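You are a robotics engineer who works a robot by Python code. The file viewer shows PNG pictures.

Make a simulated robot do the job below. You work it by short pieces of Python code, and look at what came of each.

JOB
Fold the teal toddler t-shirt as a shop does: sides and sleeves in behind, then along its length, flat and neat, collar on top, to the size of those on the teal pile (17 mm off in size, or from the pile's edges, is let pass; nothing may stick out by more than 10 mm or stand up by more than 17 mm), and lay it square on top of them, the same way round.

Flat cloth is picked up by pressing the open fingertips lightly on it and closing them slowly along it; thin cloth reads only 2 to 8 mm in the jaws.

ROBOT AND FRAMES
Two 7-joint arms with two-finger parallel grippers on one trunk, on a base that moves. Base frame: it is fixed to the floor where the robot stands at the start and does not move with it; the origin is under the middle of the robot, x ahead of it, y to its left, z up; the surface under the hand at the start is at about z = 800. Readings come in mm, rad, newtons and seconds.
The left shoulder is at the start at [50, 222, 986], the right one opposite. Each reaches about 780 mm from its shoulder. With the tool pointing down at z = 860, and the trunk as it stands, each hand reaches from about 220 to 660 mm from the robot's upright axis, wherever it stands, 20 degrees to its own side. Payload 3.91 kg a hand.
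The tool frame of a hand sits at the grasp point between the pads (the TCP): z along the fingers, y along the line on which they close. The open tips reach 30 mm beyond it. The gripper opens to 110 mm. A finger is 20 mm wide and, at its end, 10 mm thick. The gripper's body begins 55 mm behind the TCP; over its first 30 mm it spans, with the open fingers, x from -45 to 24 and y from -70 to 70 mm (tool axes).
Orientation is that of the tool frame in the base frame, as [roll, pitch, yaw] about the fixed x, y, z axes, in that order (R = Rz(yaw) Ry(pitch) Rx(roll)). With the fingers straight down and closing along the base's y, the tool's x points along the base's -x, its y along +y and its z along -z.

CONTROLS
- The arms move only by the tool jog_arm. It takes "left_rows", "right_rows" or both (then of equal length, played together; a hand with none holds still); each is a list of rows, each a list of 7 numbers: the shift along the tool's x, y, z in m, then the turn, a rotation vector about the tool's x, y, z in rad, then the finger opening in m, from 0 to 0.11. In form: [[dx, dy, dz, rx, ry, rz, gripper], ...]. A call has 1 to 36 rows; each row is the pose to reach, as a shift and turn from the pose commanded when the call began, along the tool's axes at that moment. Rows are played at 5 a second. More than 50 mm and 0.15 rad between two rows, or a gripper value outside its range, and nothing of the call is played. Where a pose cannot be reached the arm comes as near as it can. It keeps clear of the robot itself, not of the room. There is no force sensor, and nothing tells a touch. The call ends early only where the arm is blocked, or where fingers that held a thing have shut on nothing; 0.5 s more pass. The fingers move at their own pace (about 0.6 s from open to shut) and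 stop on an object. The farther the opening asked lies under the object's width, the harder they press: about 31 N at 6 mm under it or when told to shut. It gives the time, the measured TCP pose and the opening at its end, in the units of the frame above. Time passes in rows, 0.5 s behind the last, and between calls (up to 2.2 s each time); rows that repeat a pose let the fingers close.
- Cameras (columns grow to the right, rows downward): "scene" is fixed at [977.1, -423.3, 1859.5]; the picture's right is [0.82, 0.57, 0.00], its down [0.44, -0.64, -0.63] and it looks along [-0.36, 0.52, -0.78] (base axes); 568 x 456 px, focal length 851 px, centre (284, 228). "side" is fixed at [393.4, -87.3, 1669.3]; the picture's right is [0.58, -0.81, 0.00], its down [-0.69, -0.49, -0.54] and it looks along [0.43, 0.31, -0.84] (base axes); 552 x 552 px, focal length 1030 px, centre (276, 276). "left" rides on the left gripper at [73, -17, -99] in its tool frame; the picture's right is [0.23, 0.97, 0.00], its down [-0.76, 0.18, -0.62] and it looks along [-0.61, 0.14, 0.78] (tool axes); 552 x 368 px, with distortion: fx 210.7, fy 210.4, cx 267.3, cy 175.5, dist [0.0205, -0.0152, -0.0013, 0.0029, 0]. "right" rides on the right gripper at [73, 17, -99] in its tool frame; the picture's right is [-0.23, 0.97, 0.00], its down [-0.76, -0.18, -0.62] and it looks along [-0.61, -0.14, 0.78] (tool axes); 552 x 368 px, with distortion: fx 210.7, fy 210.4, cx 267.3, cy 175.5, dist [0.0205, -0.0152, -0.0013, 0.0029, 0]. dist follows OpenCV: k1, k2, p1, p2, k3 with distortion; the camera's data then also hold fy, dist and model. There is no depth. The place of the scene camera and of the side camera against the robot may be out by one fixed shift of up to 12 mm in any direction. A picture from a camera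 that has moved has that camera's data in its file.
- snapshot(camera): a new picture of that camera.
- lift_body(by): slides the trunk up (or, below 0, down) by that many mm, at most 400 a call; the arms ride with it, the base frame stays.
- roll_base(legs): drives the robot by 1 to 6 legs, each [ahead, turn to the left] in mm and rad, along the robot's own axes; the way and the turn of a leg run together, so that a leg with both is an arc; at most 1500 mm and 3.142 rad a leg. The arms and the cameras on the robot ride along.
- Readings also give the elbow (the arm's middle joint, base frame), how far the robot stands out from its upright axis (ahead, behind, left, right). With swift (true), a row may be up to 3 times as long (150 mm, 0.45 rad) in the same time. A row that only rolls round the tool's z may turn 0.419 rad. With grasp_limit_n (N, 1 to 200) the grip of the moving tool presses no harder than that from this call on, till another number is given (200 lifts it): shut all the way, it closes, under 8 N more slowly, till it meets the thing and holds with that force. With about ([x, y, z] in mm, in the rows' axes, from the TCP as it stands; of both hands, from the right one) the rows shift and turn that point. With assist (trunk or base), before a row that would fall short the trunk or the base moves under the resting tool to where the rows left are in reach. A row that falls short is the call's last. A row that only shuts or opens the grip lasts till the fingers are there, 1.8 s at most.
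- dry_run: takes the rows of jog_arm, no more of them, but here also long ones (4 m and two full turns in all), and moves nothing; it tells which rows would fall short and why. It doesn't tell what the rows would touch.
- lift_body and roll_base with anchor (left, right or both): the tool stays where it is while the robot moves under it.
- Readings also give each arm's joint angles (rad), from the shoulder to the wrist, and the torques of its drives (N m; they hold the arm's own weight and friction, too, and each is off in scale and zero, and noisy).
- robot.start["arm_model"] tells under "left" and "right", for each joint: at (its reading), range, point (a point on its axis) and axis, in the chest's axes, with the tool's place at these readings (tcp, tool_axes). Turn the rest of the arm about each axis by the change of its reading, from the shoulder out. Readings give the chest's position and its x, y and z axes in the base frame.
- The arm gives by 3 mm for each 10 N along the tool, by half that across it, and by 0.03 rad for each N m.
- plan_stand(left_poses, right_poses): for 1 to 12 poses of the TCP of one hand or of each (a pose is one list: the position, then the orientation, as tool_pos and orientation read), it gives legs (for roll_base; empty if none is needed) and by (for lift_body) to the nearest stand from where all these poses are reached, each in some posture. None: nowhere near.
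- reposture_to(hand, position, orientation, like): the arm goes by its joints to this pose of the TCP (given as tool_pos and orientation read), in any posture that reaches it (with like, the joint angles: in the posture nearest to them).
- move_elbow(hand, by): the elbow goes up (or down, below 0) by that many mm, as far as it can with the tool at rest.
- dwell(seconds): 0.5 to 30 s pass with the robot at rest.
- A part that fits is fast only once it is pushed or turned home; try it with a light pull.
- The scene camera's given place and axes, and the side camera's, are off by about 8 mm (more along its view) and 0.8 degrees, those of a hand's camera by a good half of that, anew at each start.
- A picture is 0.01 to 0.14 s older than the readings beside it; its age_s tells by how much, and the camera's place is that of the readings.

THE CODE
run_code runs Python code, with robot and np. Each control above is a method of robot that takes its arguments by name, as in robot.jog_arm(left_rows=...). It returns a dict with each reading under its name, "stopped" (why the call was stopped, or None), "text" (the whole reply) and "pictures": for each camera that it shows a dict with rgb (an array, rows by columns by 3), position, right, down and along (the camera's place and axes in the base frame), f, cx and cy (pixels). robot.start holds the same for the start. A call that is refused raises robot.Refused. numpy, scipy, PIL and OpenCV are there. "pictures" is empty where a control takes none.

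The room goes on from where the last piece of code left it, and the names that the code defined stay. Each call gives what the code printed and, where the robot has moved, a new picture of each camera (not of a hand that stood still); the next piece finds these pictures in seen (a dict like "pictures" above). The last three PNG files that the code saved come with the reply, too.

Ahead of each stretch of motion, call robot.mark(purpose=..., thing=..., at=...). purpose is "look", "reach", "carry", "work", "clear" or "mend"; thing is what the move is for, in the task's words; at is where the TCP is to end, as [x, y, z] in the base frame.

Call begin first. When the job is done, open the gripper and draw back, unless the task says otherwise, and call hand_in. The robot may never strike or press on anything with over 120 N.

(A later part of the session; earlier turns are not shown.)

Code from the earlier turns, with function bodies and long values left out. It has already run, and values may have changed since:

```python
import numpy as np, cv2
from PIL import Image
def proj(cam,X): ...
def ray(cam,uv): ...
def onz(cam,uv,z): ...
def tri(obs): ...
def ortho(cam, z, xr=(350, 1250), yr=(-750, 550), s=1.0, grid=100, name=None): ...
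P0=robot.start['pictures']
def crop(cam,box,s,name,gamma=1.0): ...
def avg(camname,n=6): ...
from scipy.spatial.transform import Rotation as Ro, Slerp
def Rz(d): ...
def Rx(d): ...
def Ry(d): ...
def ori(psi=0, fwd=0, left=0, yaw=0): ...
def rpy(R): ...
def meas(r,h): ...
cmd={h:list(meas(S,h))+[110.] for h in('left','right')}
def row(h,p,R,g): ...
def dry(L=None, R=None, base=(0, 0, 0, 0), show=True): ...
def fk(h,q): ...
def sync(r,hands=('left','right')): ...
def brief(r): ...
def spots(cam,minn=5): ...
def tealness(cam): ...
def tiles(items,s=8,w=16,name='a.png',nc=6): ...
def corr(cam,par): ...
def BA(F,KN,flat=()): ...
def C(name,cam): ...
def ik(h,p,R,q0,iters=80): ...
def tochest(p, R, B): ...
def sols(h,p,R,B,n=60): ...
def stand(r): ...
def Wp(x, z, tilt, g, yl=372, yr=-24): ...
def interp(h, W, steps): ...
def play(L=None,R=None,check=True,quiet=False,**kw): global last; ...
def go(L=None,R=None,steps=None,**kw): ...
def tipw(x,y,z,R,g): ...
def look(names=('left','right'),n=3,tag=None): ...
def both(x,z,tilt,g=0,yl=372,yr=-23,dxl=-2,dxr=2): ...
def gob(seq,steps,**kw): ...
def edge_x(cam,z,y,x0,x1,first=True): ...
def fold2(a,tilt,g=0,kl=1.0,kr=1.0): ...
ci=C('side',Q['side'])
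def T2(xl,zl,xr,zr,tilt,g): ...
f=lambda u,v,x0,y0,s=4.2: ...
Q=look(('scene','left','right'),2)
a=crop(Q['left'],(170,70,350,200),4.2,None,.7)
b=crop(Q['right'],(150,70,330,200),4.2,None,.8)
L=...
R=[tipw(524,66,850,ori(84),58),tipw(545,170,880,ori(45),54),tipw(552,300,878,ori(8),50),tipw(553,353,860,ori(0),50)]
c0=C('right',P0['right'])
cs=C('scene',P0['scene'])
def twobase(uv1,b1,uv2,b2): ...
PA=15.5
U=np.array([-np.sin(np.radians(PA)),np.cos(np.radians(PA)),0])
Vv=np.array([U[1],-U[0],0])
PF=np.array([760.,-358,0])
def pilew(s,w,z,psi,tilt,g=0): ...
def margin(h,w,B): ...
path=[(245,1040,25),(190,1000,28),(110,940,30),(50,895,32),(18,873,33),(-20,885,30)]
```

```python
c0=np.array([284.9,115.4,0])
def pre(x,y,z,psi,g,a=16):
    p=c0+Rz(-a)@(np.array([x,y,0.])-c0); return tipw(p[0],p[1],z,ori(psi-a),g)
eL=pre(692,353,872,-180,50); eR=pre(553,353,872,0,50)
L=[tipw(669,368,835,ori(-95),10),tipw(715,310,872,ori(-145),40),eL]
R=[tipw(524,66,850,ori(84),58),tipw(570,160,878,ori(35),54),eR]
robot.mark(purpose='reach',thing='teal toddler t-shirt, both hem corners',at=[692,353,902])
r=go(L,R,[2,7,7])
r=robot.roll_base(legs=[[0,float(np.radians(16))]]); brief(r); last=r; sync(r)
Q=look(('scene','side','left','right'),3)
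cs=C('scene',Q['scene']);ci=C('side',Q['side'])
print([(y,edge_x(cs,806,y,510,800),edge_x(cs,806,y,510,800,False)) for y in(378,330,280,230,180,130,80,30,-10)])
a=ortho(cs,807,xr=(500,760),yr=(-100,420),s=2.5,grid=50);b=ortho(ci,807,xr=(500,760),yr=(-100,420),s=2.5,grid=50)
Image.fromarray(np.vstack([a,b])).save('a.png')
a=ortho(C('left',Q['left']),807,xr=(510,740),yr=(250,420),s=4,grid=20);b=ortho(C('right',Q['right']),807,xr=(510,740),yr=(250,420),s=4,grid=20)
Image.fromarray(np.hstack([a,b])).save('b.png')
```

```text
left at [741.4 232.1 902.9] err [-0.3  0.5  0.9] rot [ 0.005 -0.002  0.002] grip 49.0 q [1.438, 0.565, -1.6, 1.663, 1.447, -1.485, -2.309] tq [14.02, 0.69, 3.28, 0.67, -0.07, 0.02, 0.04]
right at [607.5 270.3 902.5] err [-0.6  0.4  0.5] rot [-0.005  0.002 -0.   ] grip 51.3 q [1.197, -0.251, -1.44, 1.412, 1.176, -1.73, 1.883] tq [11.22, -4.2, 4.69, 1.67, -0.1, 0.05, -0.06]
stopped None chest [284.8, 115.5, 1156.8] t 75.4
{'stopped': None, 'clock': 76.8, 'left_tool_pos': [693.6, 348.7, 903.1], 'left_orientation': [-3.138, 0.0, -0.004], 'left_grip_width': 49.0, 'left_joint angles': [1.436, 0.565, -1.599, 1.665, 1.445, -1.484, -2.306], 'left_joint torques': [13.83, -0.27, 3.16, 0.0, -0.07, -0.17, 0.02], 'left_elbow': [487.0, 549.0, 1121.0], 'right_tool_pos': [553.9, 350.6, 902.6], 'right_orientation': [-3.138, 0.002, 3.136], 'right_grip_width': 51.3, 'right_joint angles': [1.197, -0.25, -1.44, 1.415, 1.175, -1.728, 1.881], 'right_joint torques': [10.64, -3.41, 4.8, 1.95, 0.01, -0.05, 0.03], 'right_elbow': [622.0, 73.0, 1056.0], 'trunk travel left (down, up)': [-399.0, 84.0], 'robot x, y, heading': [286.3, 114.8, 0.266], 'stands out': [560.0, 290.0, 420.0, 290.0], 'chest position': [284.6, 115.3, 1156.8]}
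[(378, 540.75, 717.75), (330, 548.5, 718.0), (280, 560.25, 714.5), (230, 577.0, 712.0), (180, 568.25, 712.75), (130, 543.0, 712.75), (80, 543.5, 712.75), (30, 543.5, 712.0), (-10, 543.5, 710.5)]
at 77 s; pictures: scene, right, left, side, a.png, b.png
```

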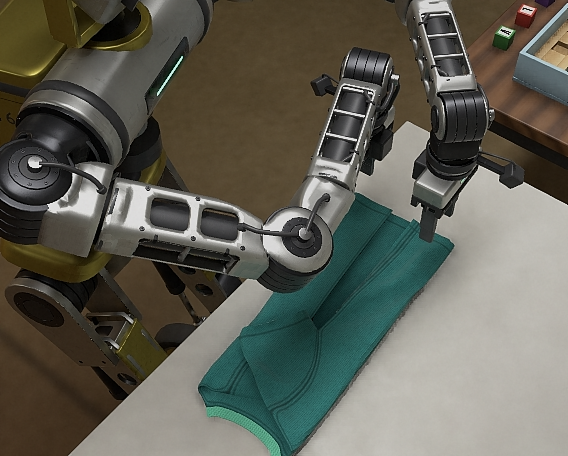

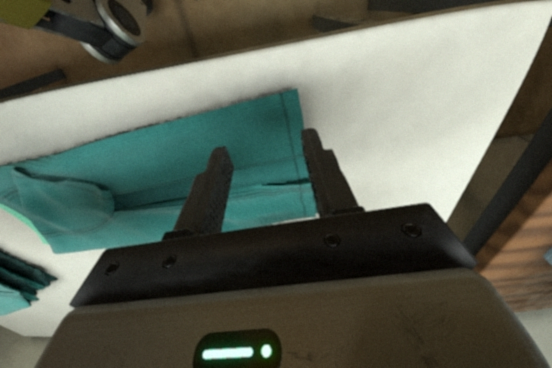

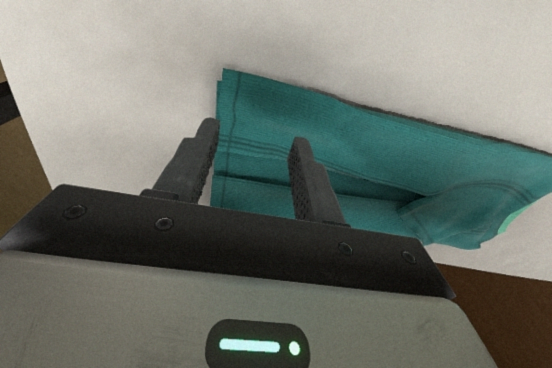

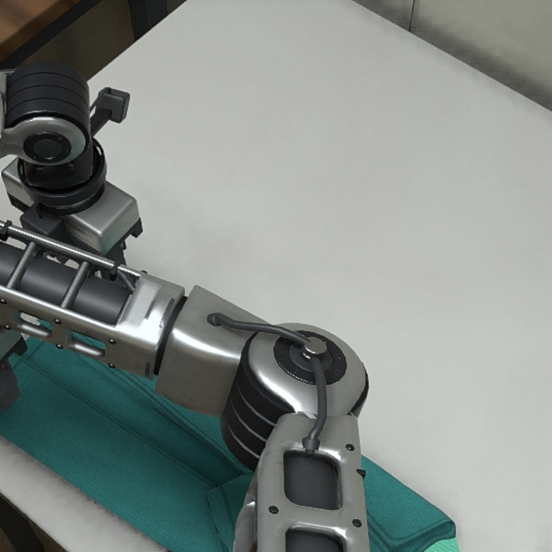

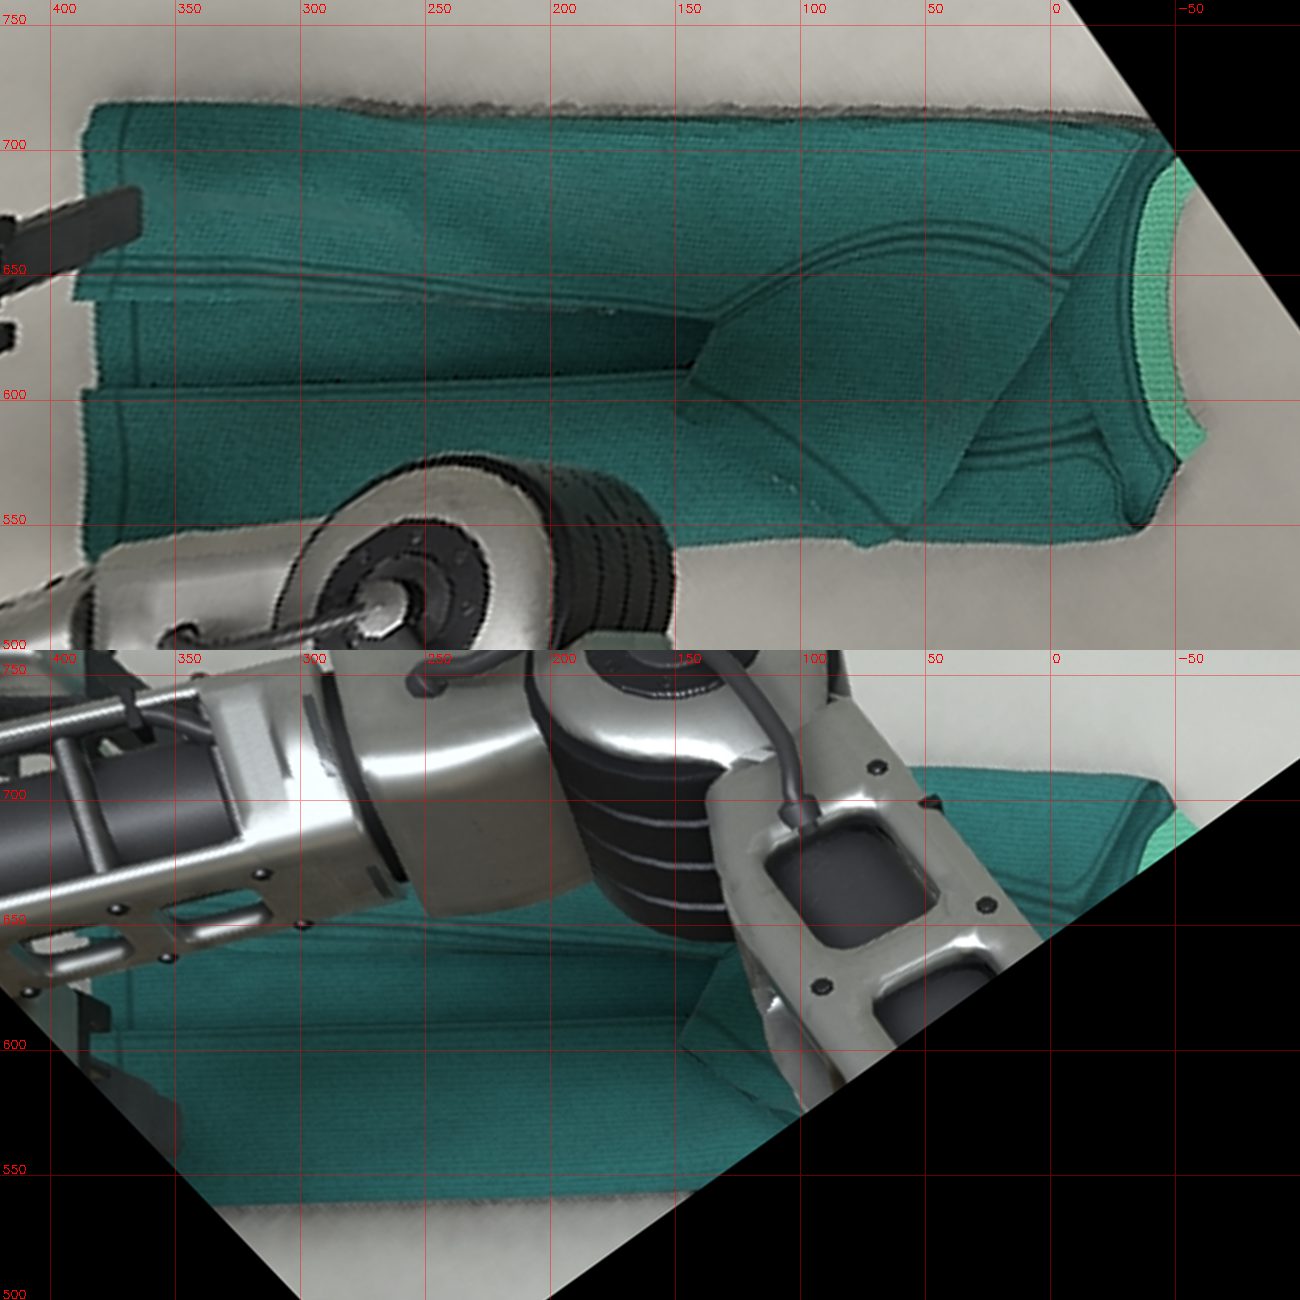

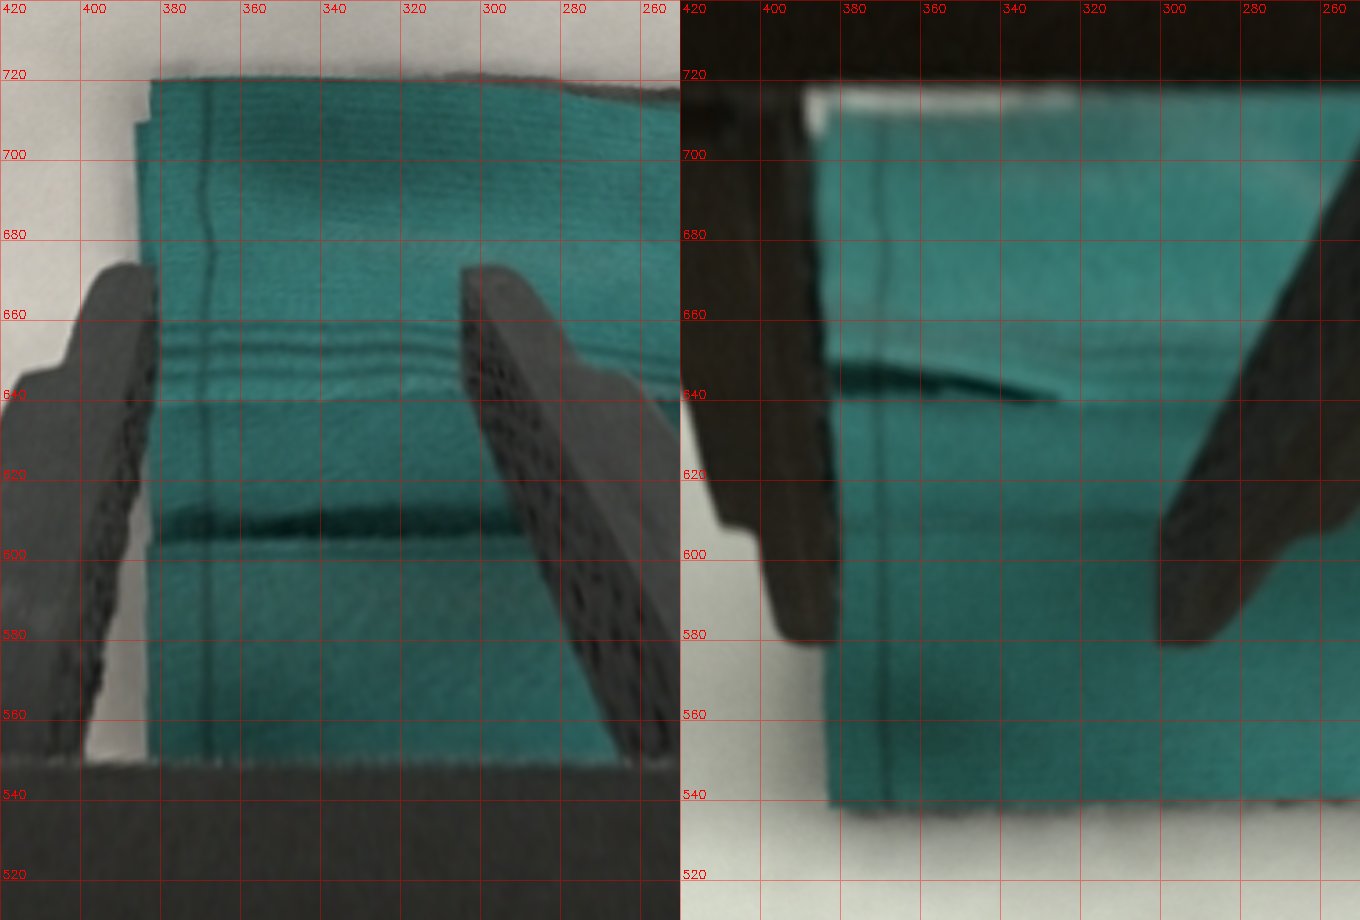

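```python
RL,RR=ori(-180),ori(0)
robot.mark(purpose='work',thing='teal toddler t-shirt: pinch both hem corners',at=[693,330,831])
L=interp('left',[tipw(701,351,816,RL,50),tipw(694,351,806,RL,50),tipw(693,351,800.7,RL,50)],[3,2,1])
R=interp('right',[tipw(554,351,816,RR,50),tipw(554,351,806,RR,50),tipw(554,351,800.7,RR,50)],[3,2,1])
for g in(50,44,38,32,26,20,14,7,0,0):
    L.append(tipw(693,326+max(g,8)/2,800.7,RL,g));R.append(tipw(554,326+max(g,8)/2,800.7,RR,g))
r=play(L,R)
Q=look(('scene','left','right'),2)
a=crop(Q['left'],(170,60,350,200),4.2,None,.7);b=crop(Q['right'],(170,60,350,200),4.2,None,.7)
Image.fromarray(np.hstack([a,b])).save('a.png')
```

```text
left at [692.8 330.9 834.2] err [-0.2  0.9  3.5] rot [ 0.006 -0.005  0.   ] grip 6.8 q [1.307, 0.494, -1.649, 1.588, 1.323, -1.375, -2.279] tq [10.51, -0.86, 1.64, 1.18, 0.31, 0.26, -0.01]
right at [553.4 332.1 834.5] err [-0.6  2.1  3.8] rot [ 0.009 -0.002  0.   ] grip 7.2 q [1.075, -0.171, -1.538, 1.443, 1.068, -1.611, 1.861] tq [8.22, -2.45, 1.51, 1.12, 0.16, -0.37, -0.01]
stopped None chest [283.8, 115.2, 1156.8] t 85.2
at 85 s; pictures: scene, right, left, side, a.png
```

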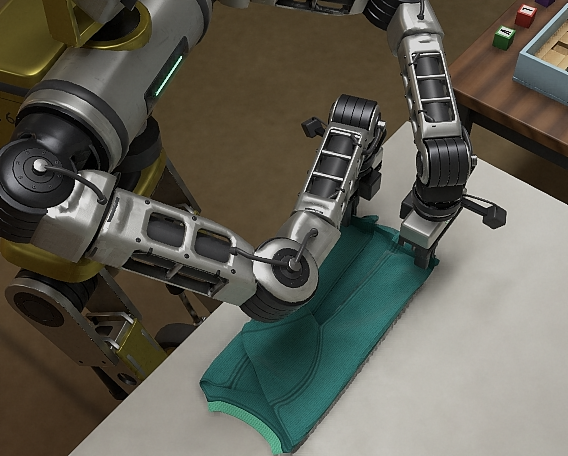

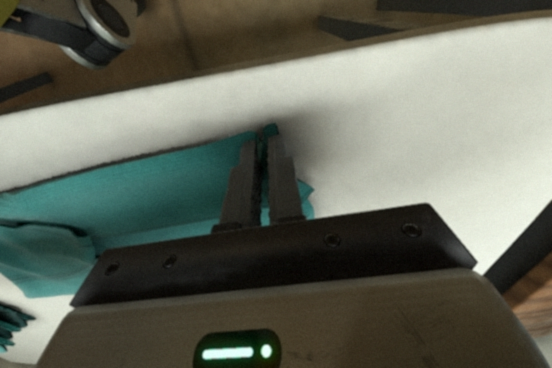

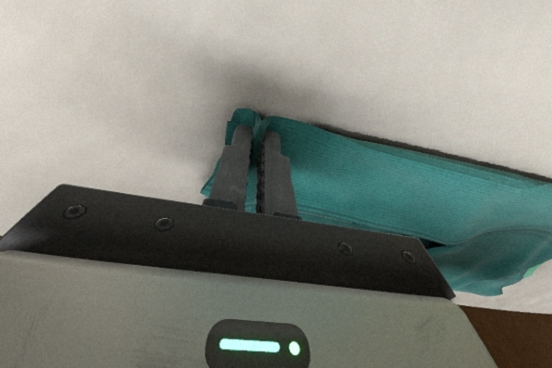

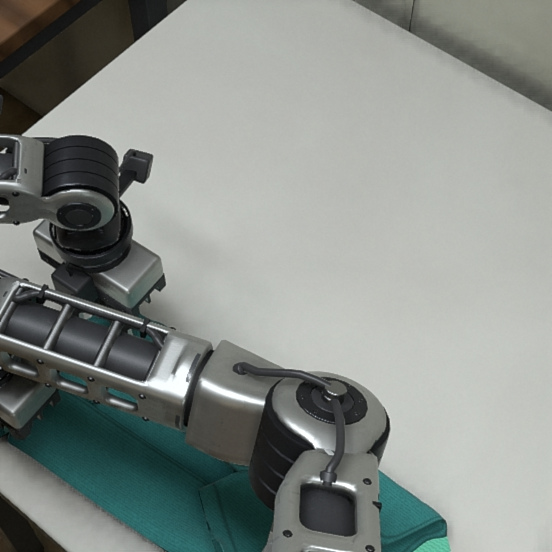

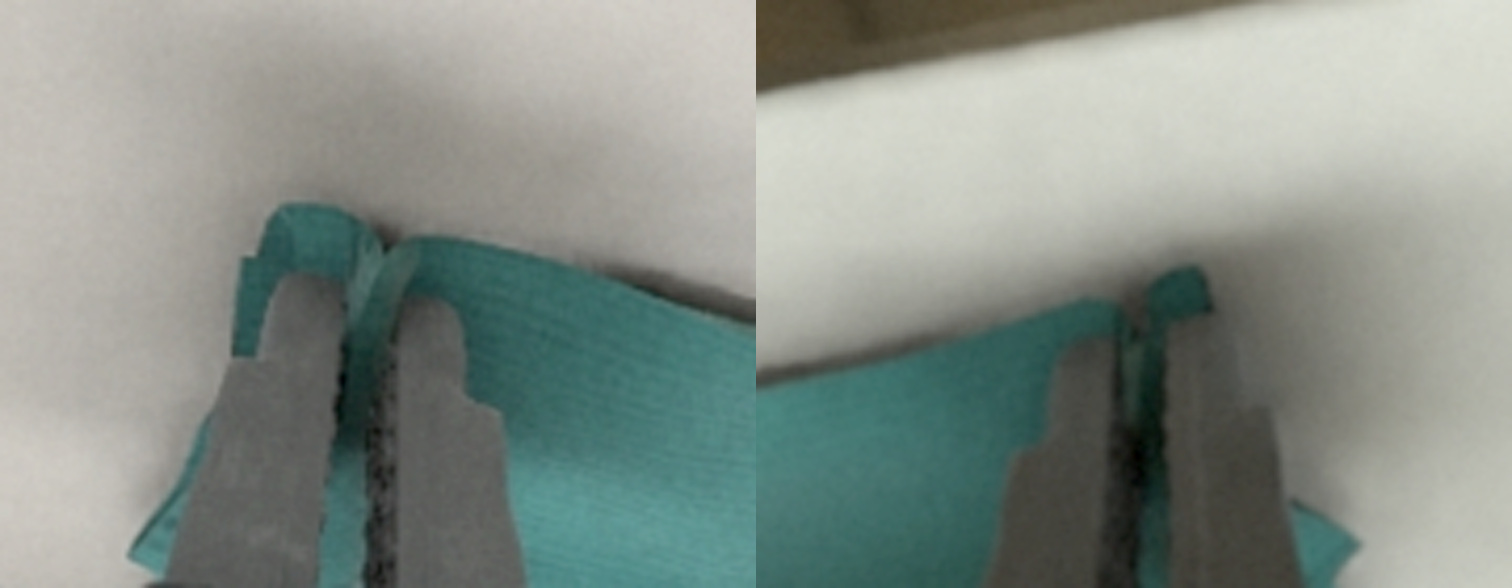

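```python
cs=C('scene',Q['scene']); print('collar tip',onz(cs,(210.5,411.5),803))
ortho(cs,806,xr=(520,740),yr=(-90,60),s=4,grid=20,name='a.png')
def T3(y,z,tilt,g=0,dx=0): return (tipw(693+dx,y,z,ori(-180,left=tilt),g),tipw(554+dx,y,z,ori(0,left=tilt),g))
robot.mark(purpose='work',thing='teal toddler t-shirt: fold the hem up to the collar',at=[695,15,850])
r=gob([T3(325,822,0),T3(285,875,0),T3(230,920,3,dx=1),T3(178,938,8,dx=1)],[2,3,3,3])
r=robot.roll_base(legs=[[0,float(np.radians(-26))]],anchor='both'); brief(r); last=r
for h in('left','right'): print(h,meas(r,h)[0]-cmd[h][0],Ro.from_matrix(meas(r,h)[1]@cmd[h][1].T).as_rotvec().round(3))
```

```text
collar tip [583.51838735 -53.24217366 803.        ]
left at [694.  174.2 968.2] err [0.  0.4 0.5] rot [-0.    -0.     0.002] grip 6.5 q [1.559, 0.014, -1.562, 1.459, 1.506, -1.709, -1.965] tq [13.45, -0.04, 3.22, 0.3, -0.15, -0.06, 0.03]
right at [554.5 174.3 967.6] err [-0.5  0.5 -0.1] rot [-0.     0.002 -0.002] grip 7.2 q [1.299, 0.38, -1.344, 2.264, 1.381, -1.703, 2.094] tq [10.62, -0.89, 3.83, 0.54, -0.21, 0.0, 0.04]
stopped None chest [284.4, 115.8, 1157.7] t 87.9
{'stopped': None, 'clock': 92.4, 'left_tool_pos': [693.1, 175.9, 968.0], 'left_orientation': [-3.0, -0.003, 0.007], 'left_grip_width': 6.5, 'left_joint angles': [1.543, 0.627, -1.541, 1.941, 1.543, -1.731, -1.641], 'left_joint torques': [12.03, -0.24, 2.93, -0.49, -0.04, -0.25, -0.09], 'left_elbow': [651.0, 435.0, 1150.0], 'right_tool_pos': [555.1, 175.6, 967.6], 'right_orientation': [3.002, -0.004, -3.133], 'right_grip_width': 7.2, 'right_joint angles': [1.34, -0.049, -1.412, 1.913, 1.386, -1.667, 1.73], 'right_joint torques': [10.44, -2.22, 4.81, 0.75, -0.04, 0.17, -0.04], 'right_elbow': [584.0, -131.0, 1092.0], 'trunk travel left (down, up)': [-399.0, 84.0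], 'robot x, y, heading': [282.3, 116.9, -0.182], 'stands out': [490.0, 290.0, 440.0, 290.0], 'chest position': [284.4, 115.4, 1156.6]}
left [-0.9         2.07519303  0.29195794] [ 0.002 -0.003  0.007]
right [ 0.1         1.77519303 -0.10804206] [-0.     0.004  0.009]
at 92 s; pictures: scene, right, left, side, a.png
```

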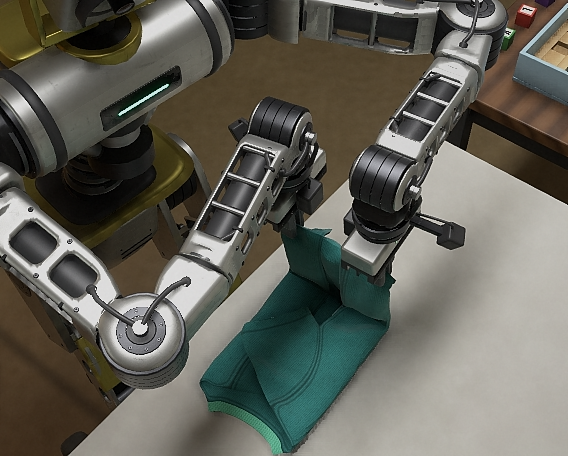

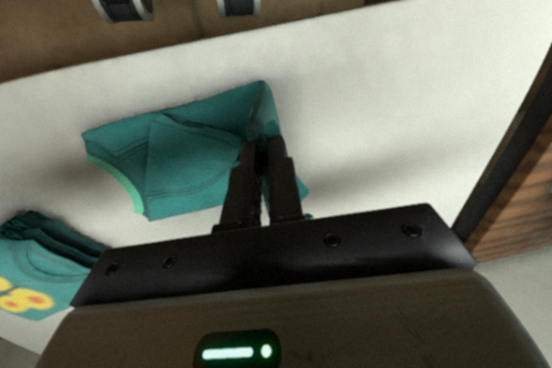

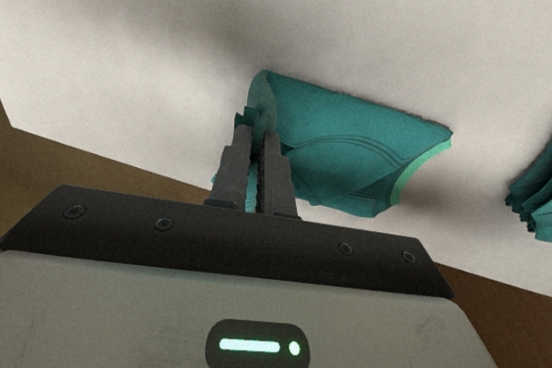

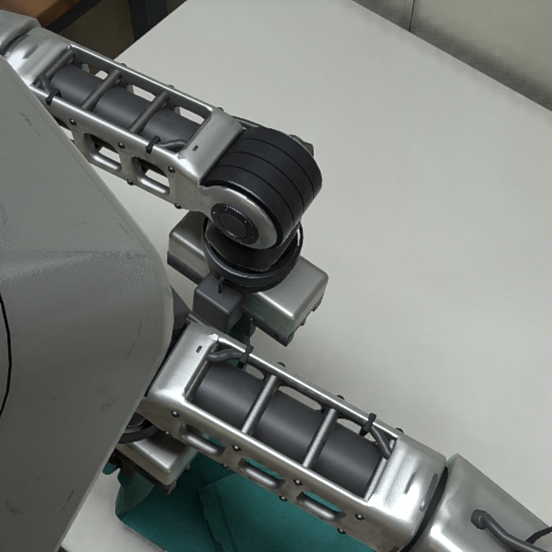

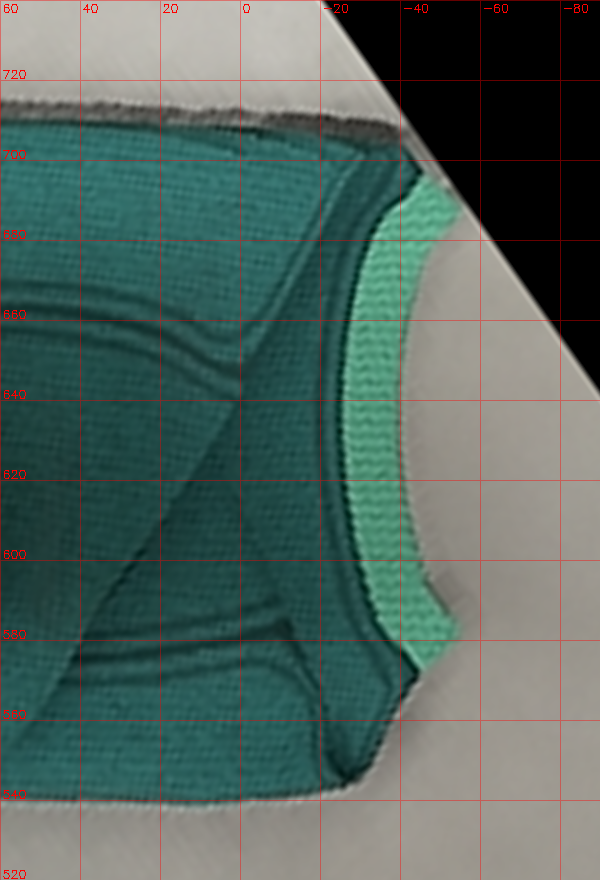

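```python
sync(last)
r=gob([T3(125,922,12),T3(78,888,18),T3(45,850,23),T3(29,830,25)],[3,3,3,2])
Q=look(('scene','side','left','right'),2)
cs=C('scene',Q['scene'])
ortho(cs,812,xr=(500,760),yr=(-90,220),s=3.5,grid=20,name='a.png')
a=ortho(C('left',Q['left']),812,xr=(500,760),yr=(-90,220),s=2.5,grid=20);b=ortho(C('right',Q['right']),812,xr=(500,760),yr=(-90,220),s=2.5,grid=20)
Image.fromarray(np.hstack([a,b])).save('b.png')
```

```text
left at [692.3  16.  857.4] err [-0.7 -0.3  0.2] rot [-0.002 -0.003 -0.002] grip 6.5 q [1.368, -0.14, -1.747, 1.117, 1.403, -1.784, -1.672] tq [13.52, -1.93, 2.57, -0.24, -0.01, -0.58, -0.09]
right at [554.2  16.1 856.8] err [ 0.2 -0.2 -0.4] rot [-0.002  0.    -0.002] grip 6.8 q [0.97, 0.75, -1.436, 2.229, 1.194, -1.196, 1.232] tq [8.34, 0.23, 3.61, 2.5, 0.04, 0.35, -0.03]
stopped None chest [284.4, 115.6, 1156.6] t 95.1
at 95 s; pictures: scene, right, left, side, a.png, b.png
```

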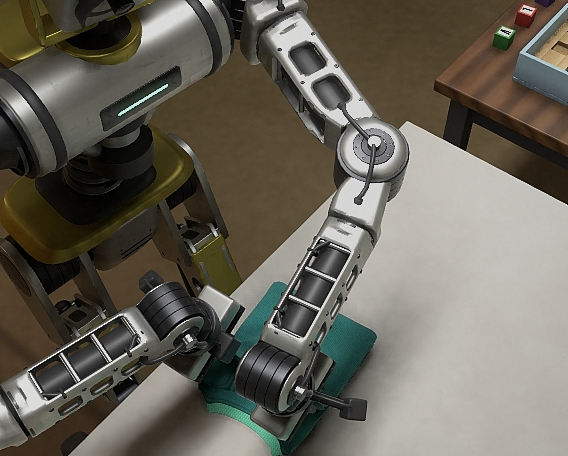

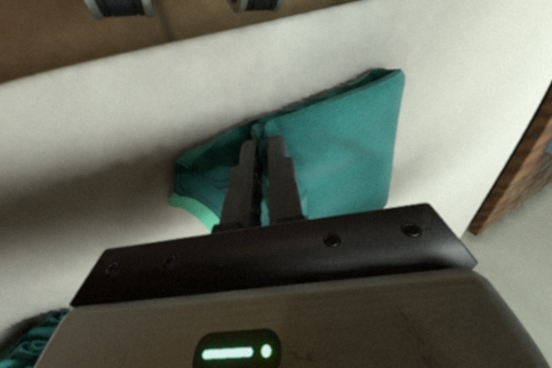

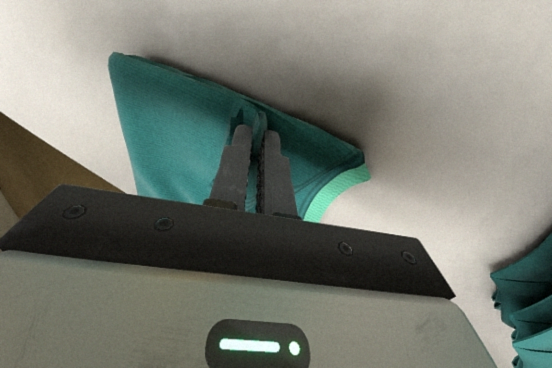

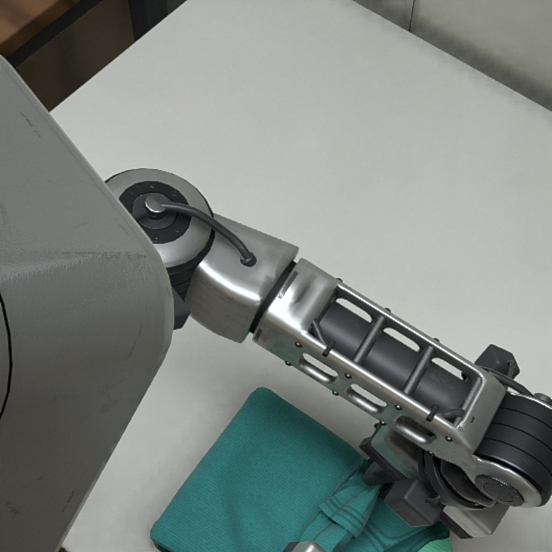

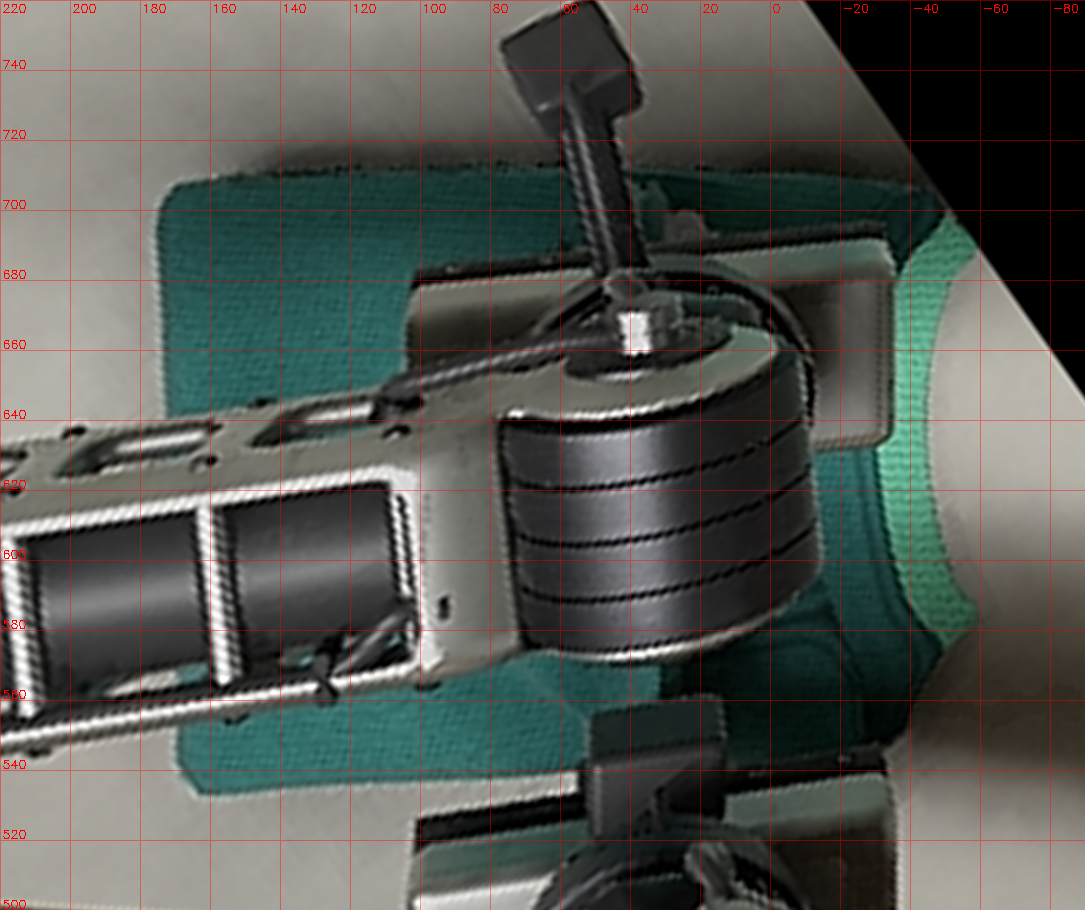

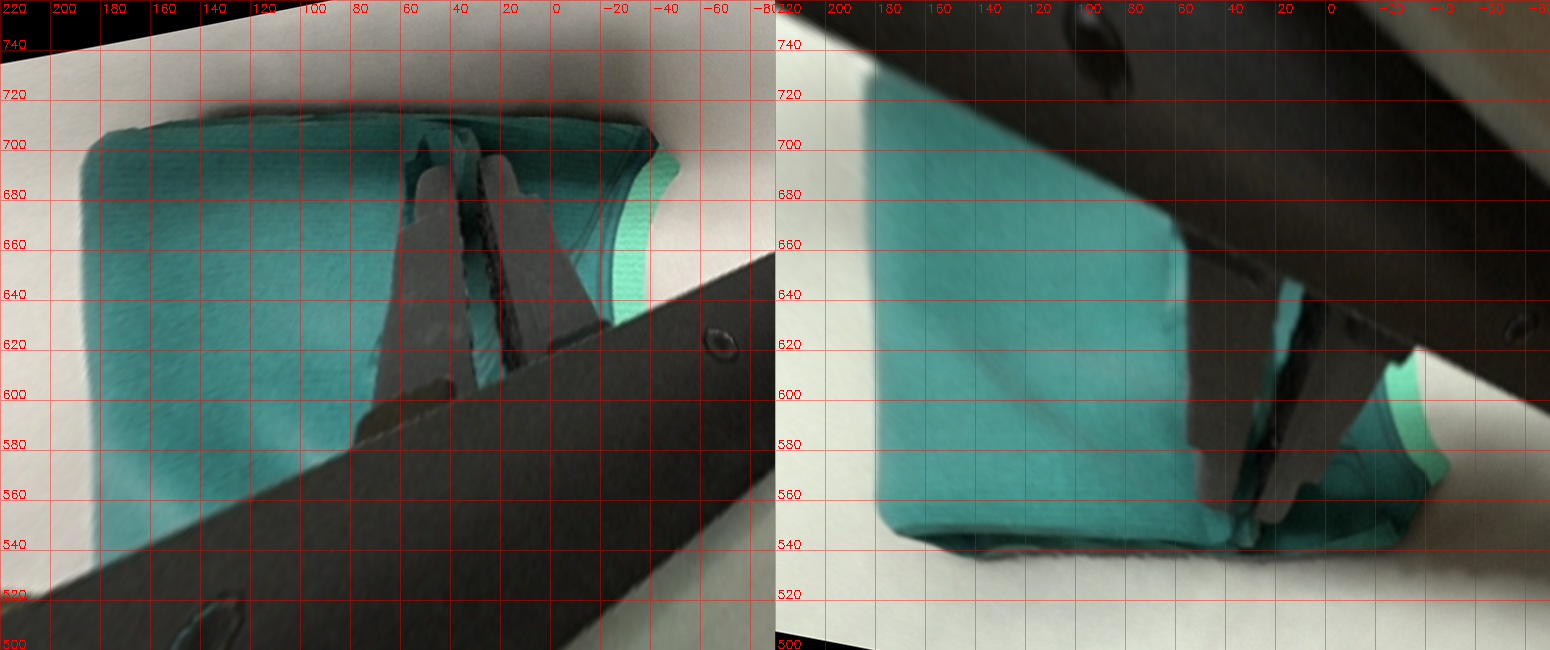

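```python
seq=[T3(26,824,25,0),T3(24,827,24,22),T3(20,830,18,44),T3(16,829,8,62),T3(16,829,8,62)]
r=play([s[0] for s in seq],[s[1] for s in seq])
Q=look(('side','left','right'),2)
a=crop(Q['left'],(150,50,390,210),3.2,None,.7);b=crop(Q['right'],(150,50,390,210),3.2,None,.7)
Image.fromarray(np.hstack([a,b])).save('a.png')
```

```text
Traceback (most recent call last):
  File "code43", line 3, in <module>
    r=play([s[0] for s in seq],[s[1] for s in seq])
  File "code16", line 22, in play
    r=robot.jog_arm(**rows,**kw); last=r
Refused: row 4 steps farther than a row can; nothing moved
at 95 s; pictures: scene, side
```

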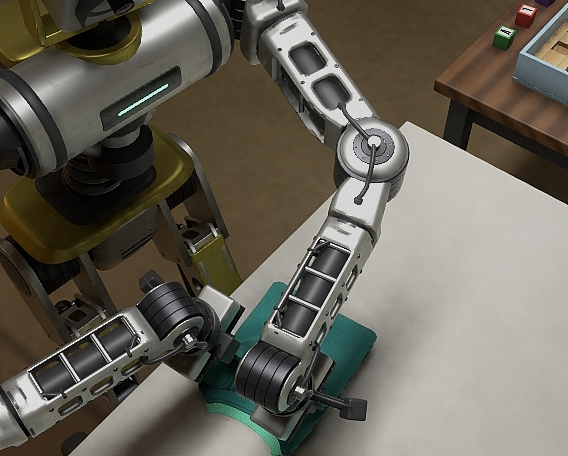

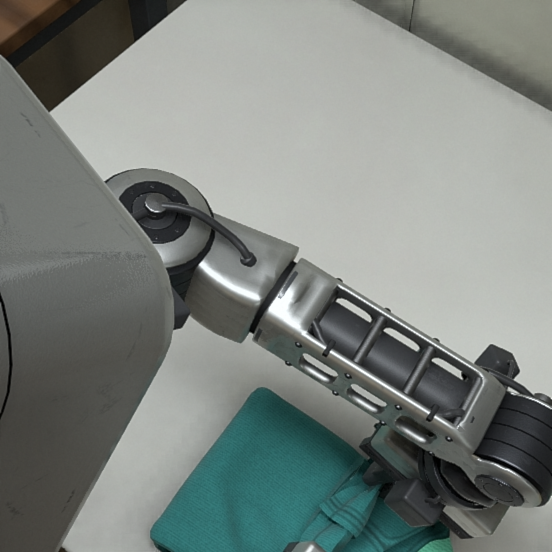

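```python
seq=[T3(26,824,25,0),T3(24,827,24,20),T3(21,830,19,38),T3(18,830,13,52),T3(15,829,8,62),T3(15,829,8,62)]
r=play([s[0] for s in seq],[s[1] for s in seq])
Q=look(('side','left','right'),2)
a=crop(Q['left'],(150,50,390,210),3.2,None,.7);b=crop(Q['right'],(150,50,390,210),3.2,None,.7)
Image.fromarray(np.hstack([a,b])).save('a.png')
```

```text
left at [693.7  10.7 858.3] err [ 0.7 -0.1 -0.4] rot [-0.002 -0.003 -0.002] grip 61.6 q [1.361, 0.052, -1.672, 1.367, 1.375, -1.559, -1.62] tq [13.31, -0.99, 2.91, 0.4, -0.09, -0.14, -0.07]
right at [554.1  10.9 858.9] err [0.1 0.1 0.2] rot [-0.002 -0.002 -0.002] grip 62.3 q [1.091, 0.578, -1.524, 2.21, 1.136, -1.496, 1.426] tq [9.28, 0.31, 3.97, 2.28, 0.01, 0.13, -0.05]
stopped None chest [284.5, 115.5, 1157.3] t 97.2
at 97 s; pictures: scene, right, left, side, a.png
```

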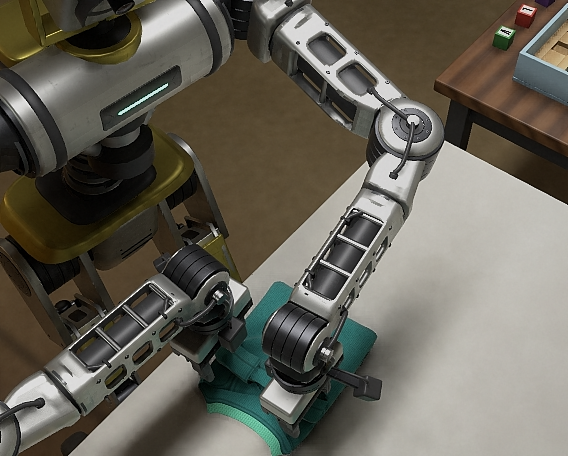

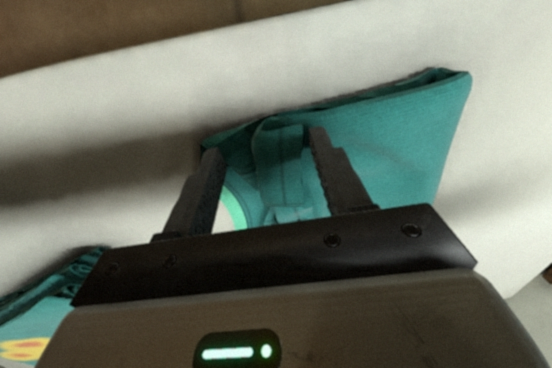

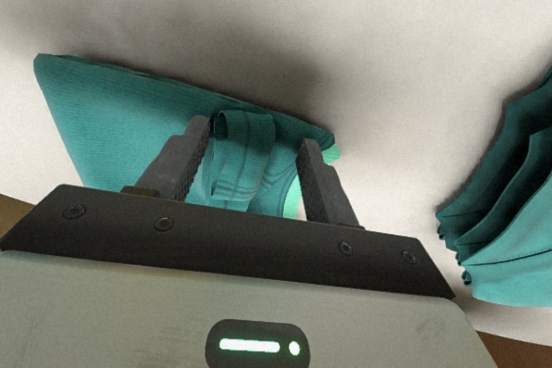

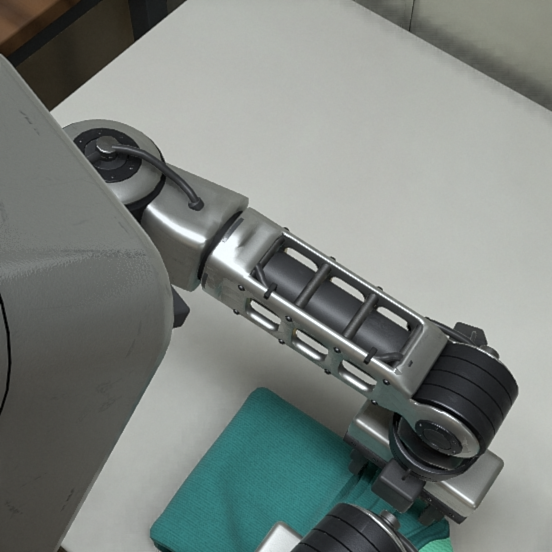

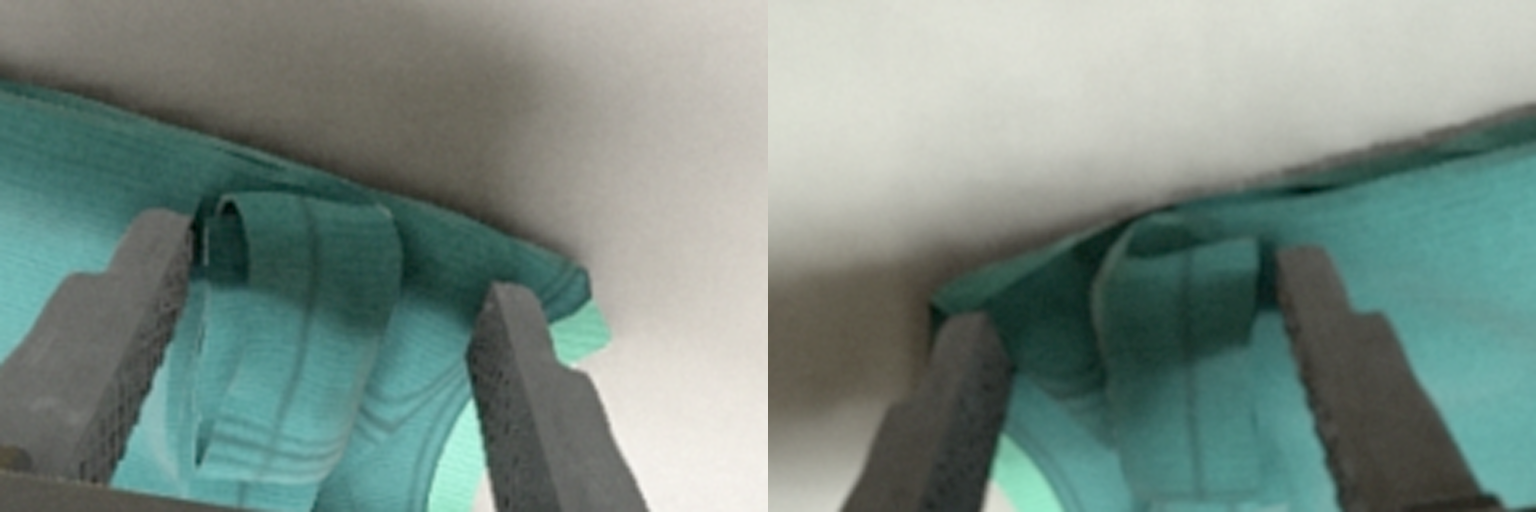

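```python
robot.mark(purpose='work',thing='teal toddler t-shirt: brush the hem out flat',at=[693,-66,853])
r=gob([T3(17,823,0,62),T3(-10,823,0,62),T3(-40,822,0,62),T3(-66,823,0,62)],[2,3,3,3])
Q=look(('scene','side','left','right'),2)
a=crop(Q['left'],(30,30,330,220),2.6,None,.7);b=crop(Q['right'],(220,30,520,220),2.6,None,.7)
Image.fromarray(np.hstack([a,b])).save('a.png')
```

```text
left at [693.4 -66.5 852.4] err [ 0.4 -0.5 -0.6] rot [-0.004  0.    -0.002] grip 61.6 q [1.311, -0.134, -1.614, 1.117, 1.342, -1.449, -1.689] tq [13.77, -3.23, 2.69, 0.76, -0.07, 0.02, -0.07]
right at [553.5 -65.8 853. ] err [-0.5  0.2  0. ] rot [-0.    -0.005  0.   ] grip 62.3 q [1.119, 0.77, -1.552, 2.257, 1.127, -1.546, 1.306] tq [9.17, 0.11, 3.68, 2.09, 0.02, -0.1, 0.08]
stopped None chest [284.4, 115.5, 1157.3] t 99.9
at 100 s; pictures: scene, right, left, side, a.png
```

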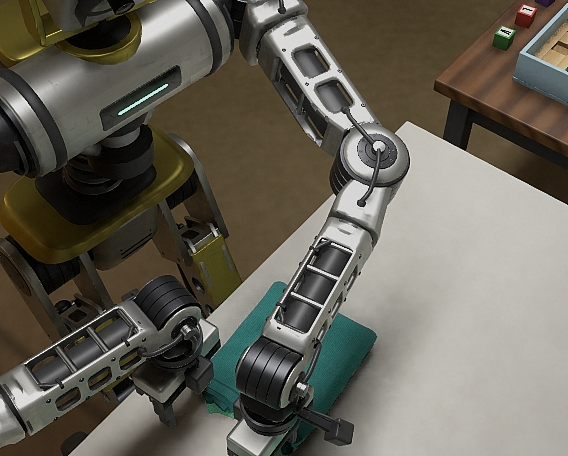

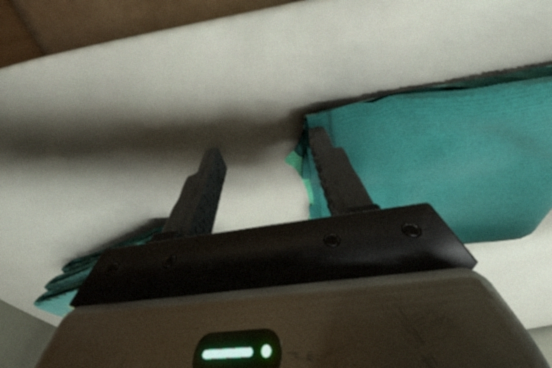

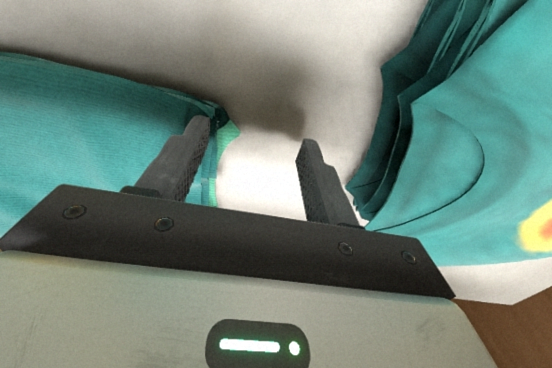

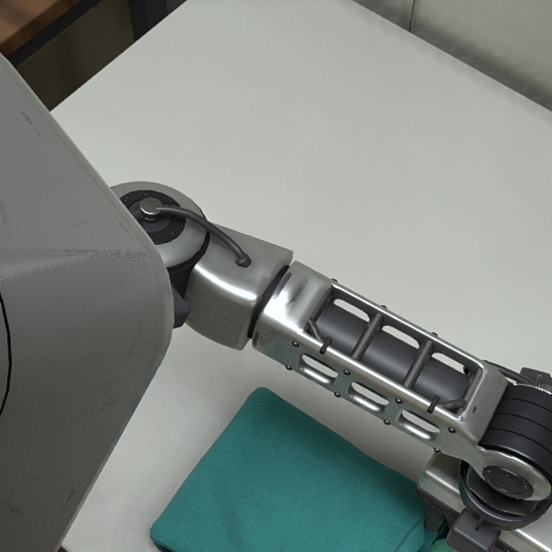

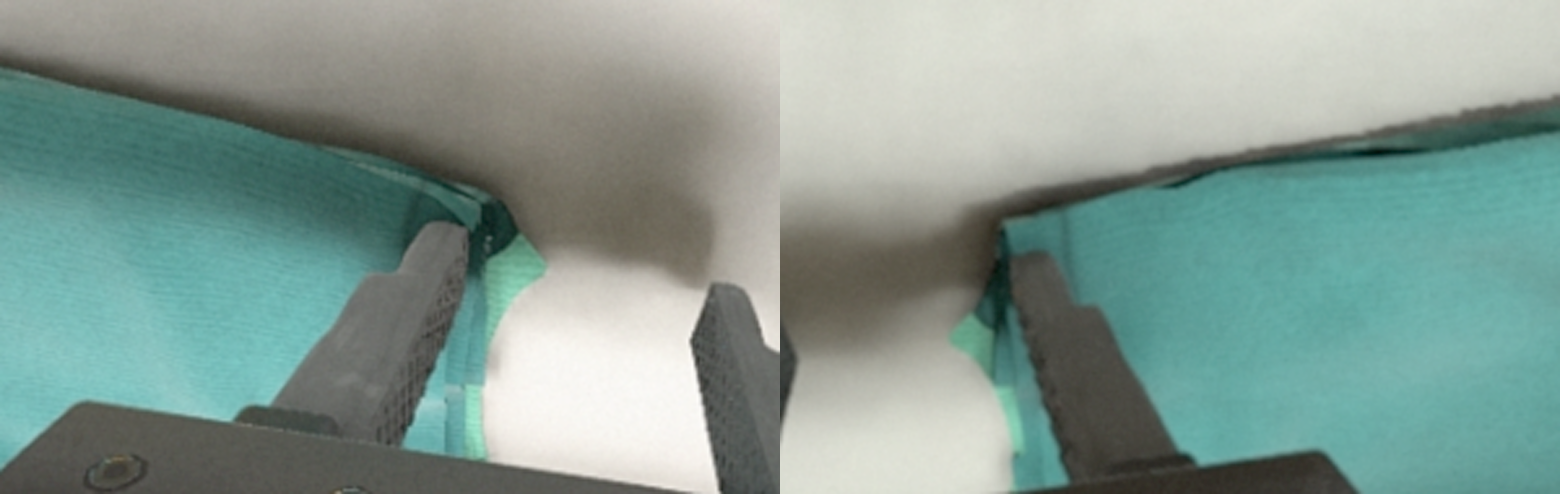

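```python
Q=look(('left',),4,'pileclose')
robot.mark(purpose='reach',thing='folded teal t-shirt, folded end',at=[690,150,900])
r=go([tipw(693,-62,845,RL,62),tipw(692,20,880,RL,58),tipw(690,110,885,RL,54),tipw(689,150,875,RL,50)],
     [tipw(554,-62,845,RR,62),tipw(557,20,880,RR,58),tipw(558,110,885,RR,54),tipw(559,148,875,RR,50)],[2,3,3,2])
Q=look(('scene','side','left','right'),3)
a=ortho(C('scene',Q['scene']),815,xr=(500,760),yr=(-90,220),s=2.5,grid=20);b=ortho(C('side',Q['side']),815,xr=(500,760),yr=(-90,220),s=2.5,grid=20)
c=ortho(C('left',Q['left']),815,xr=(500,760),yr=(-90,220),s=2.5,grid=20);d=ortho(C('right',Q['right']),815,xr=(500,760),yr=(-90,220),s=2.5,grid=20)
Image.fromarray(np.vstack([np.hstack([a,b]),np.hstack([c,d])])).save('b.png')
```

```text
left at [689.4 150.4 904.1] err [ 0.4  0.4 -0.9] rot [-0.002 -0.003 -0.002] grip 51.7 q [1.398, 0.628, -1.581, 1.934, 1.398, -1.515, -1.648] tq [12.46, -0.52, 3.09, 0.5, -0.01, -0.16, -0.02]
right at [559.1 148.1 905.1] err [0.1 0.1 0.1] rot [ 0.002 -0.007 -0.004] grip 49.0 q [1.236, -0.017, -1.531, 1.887, 1.257, -1.714, 1.696] tq [9.76, -2.98, 4.92, 1.03, -0.04, 0.01, 0.03]
stopped None chest [284.4, 115.5, 1156.8] t 102.5
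at 103 s; pictures: scene, right, left, side, b.png
```

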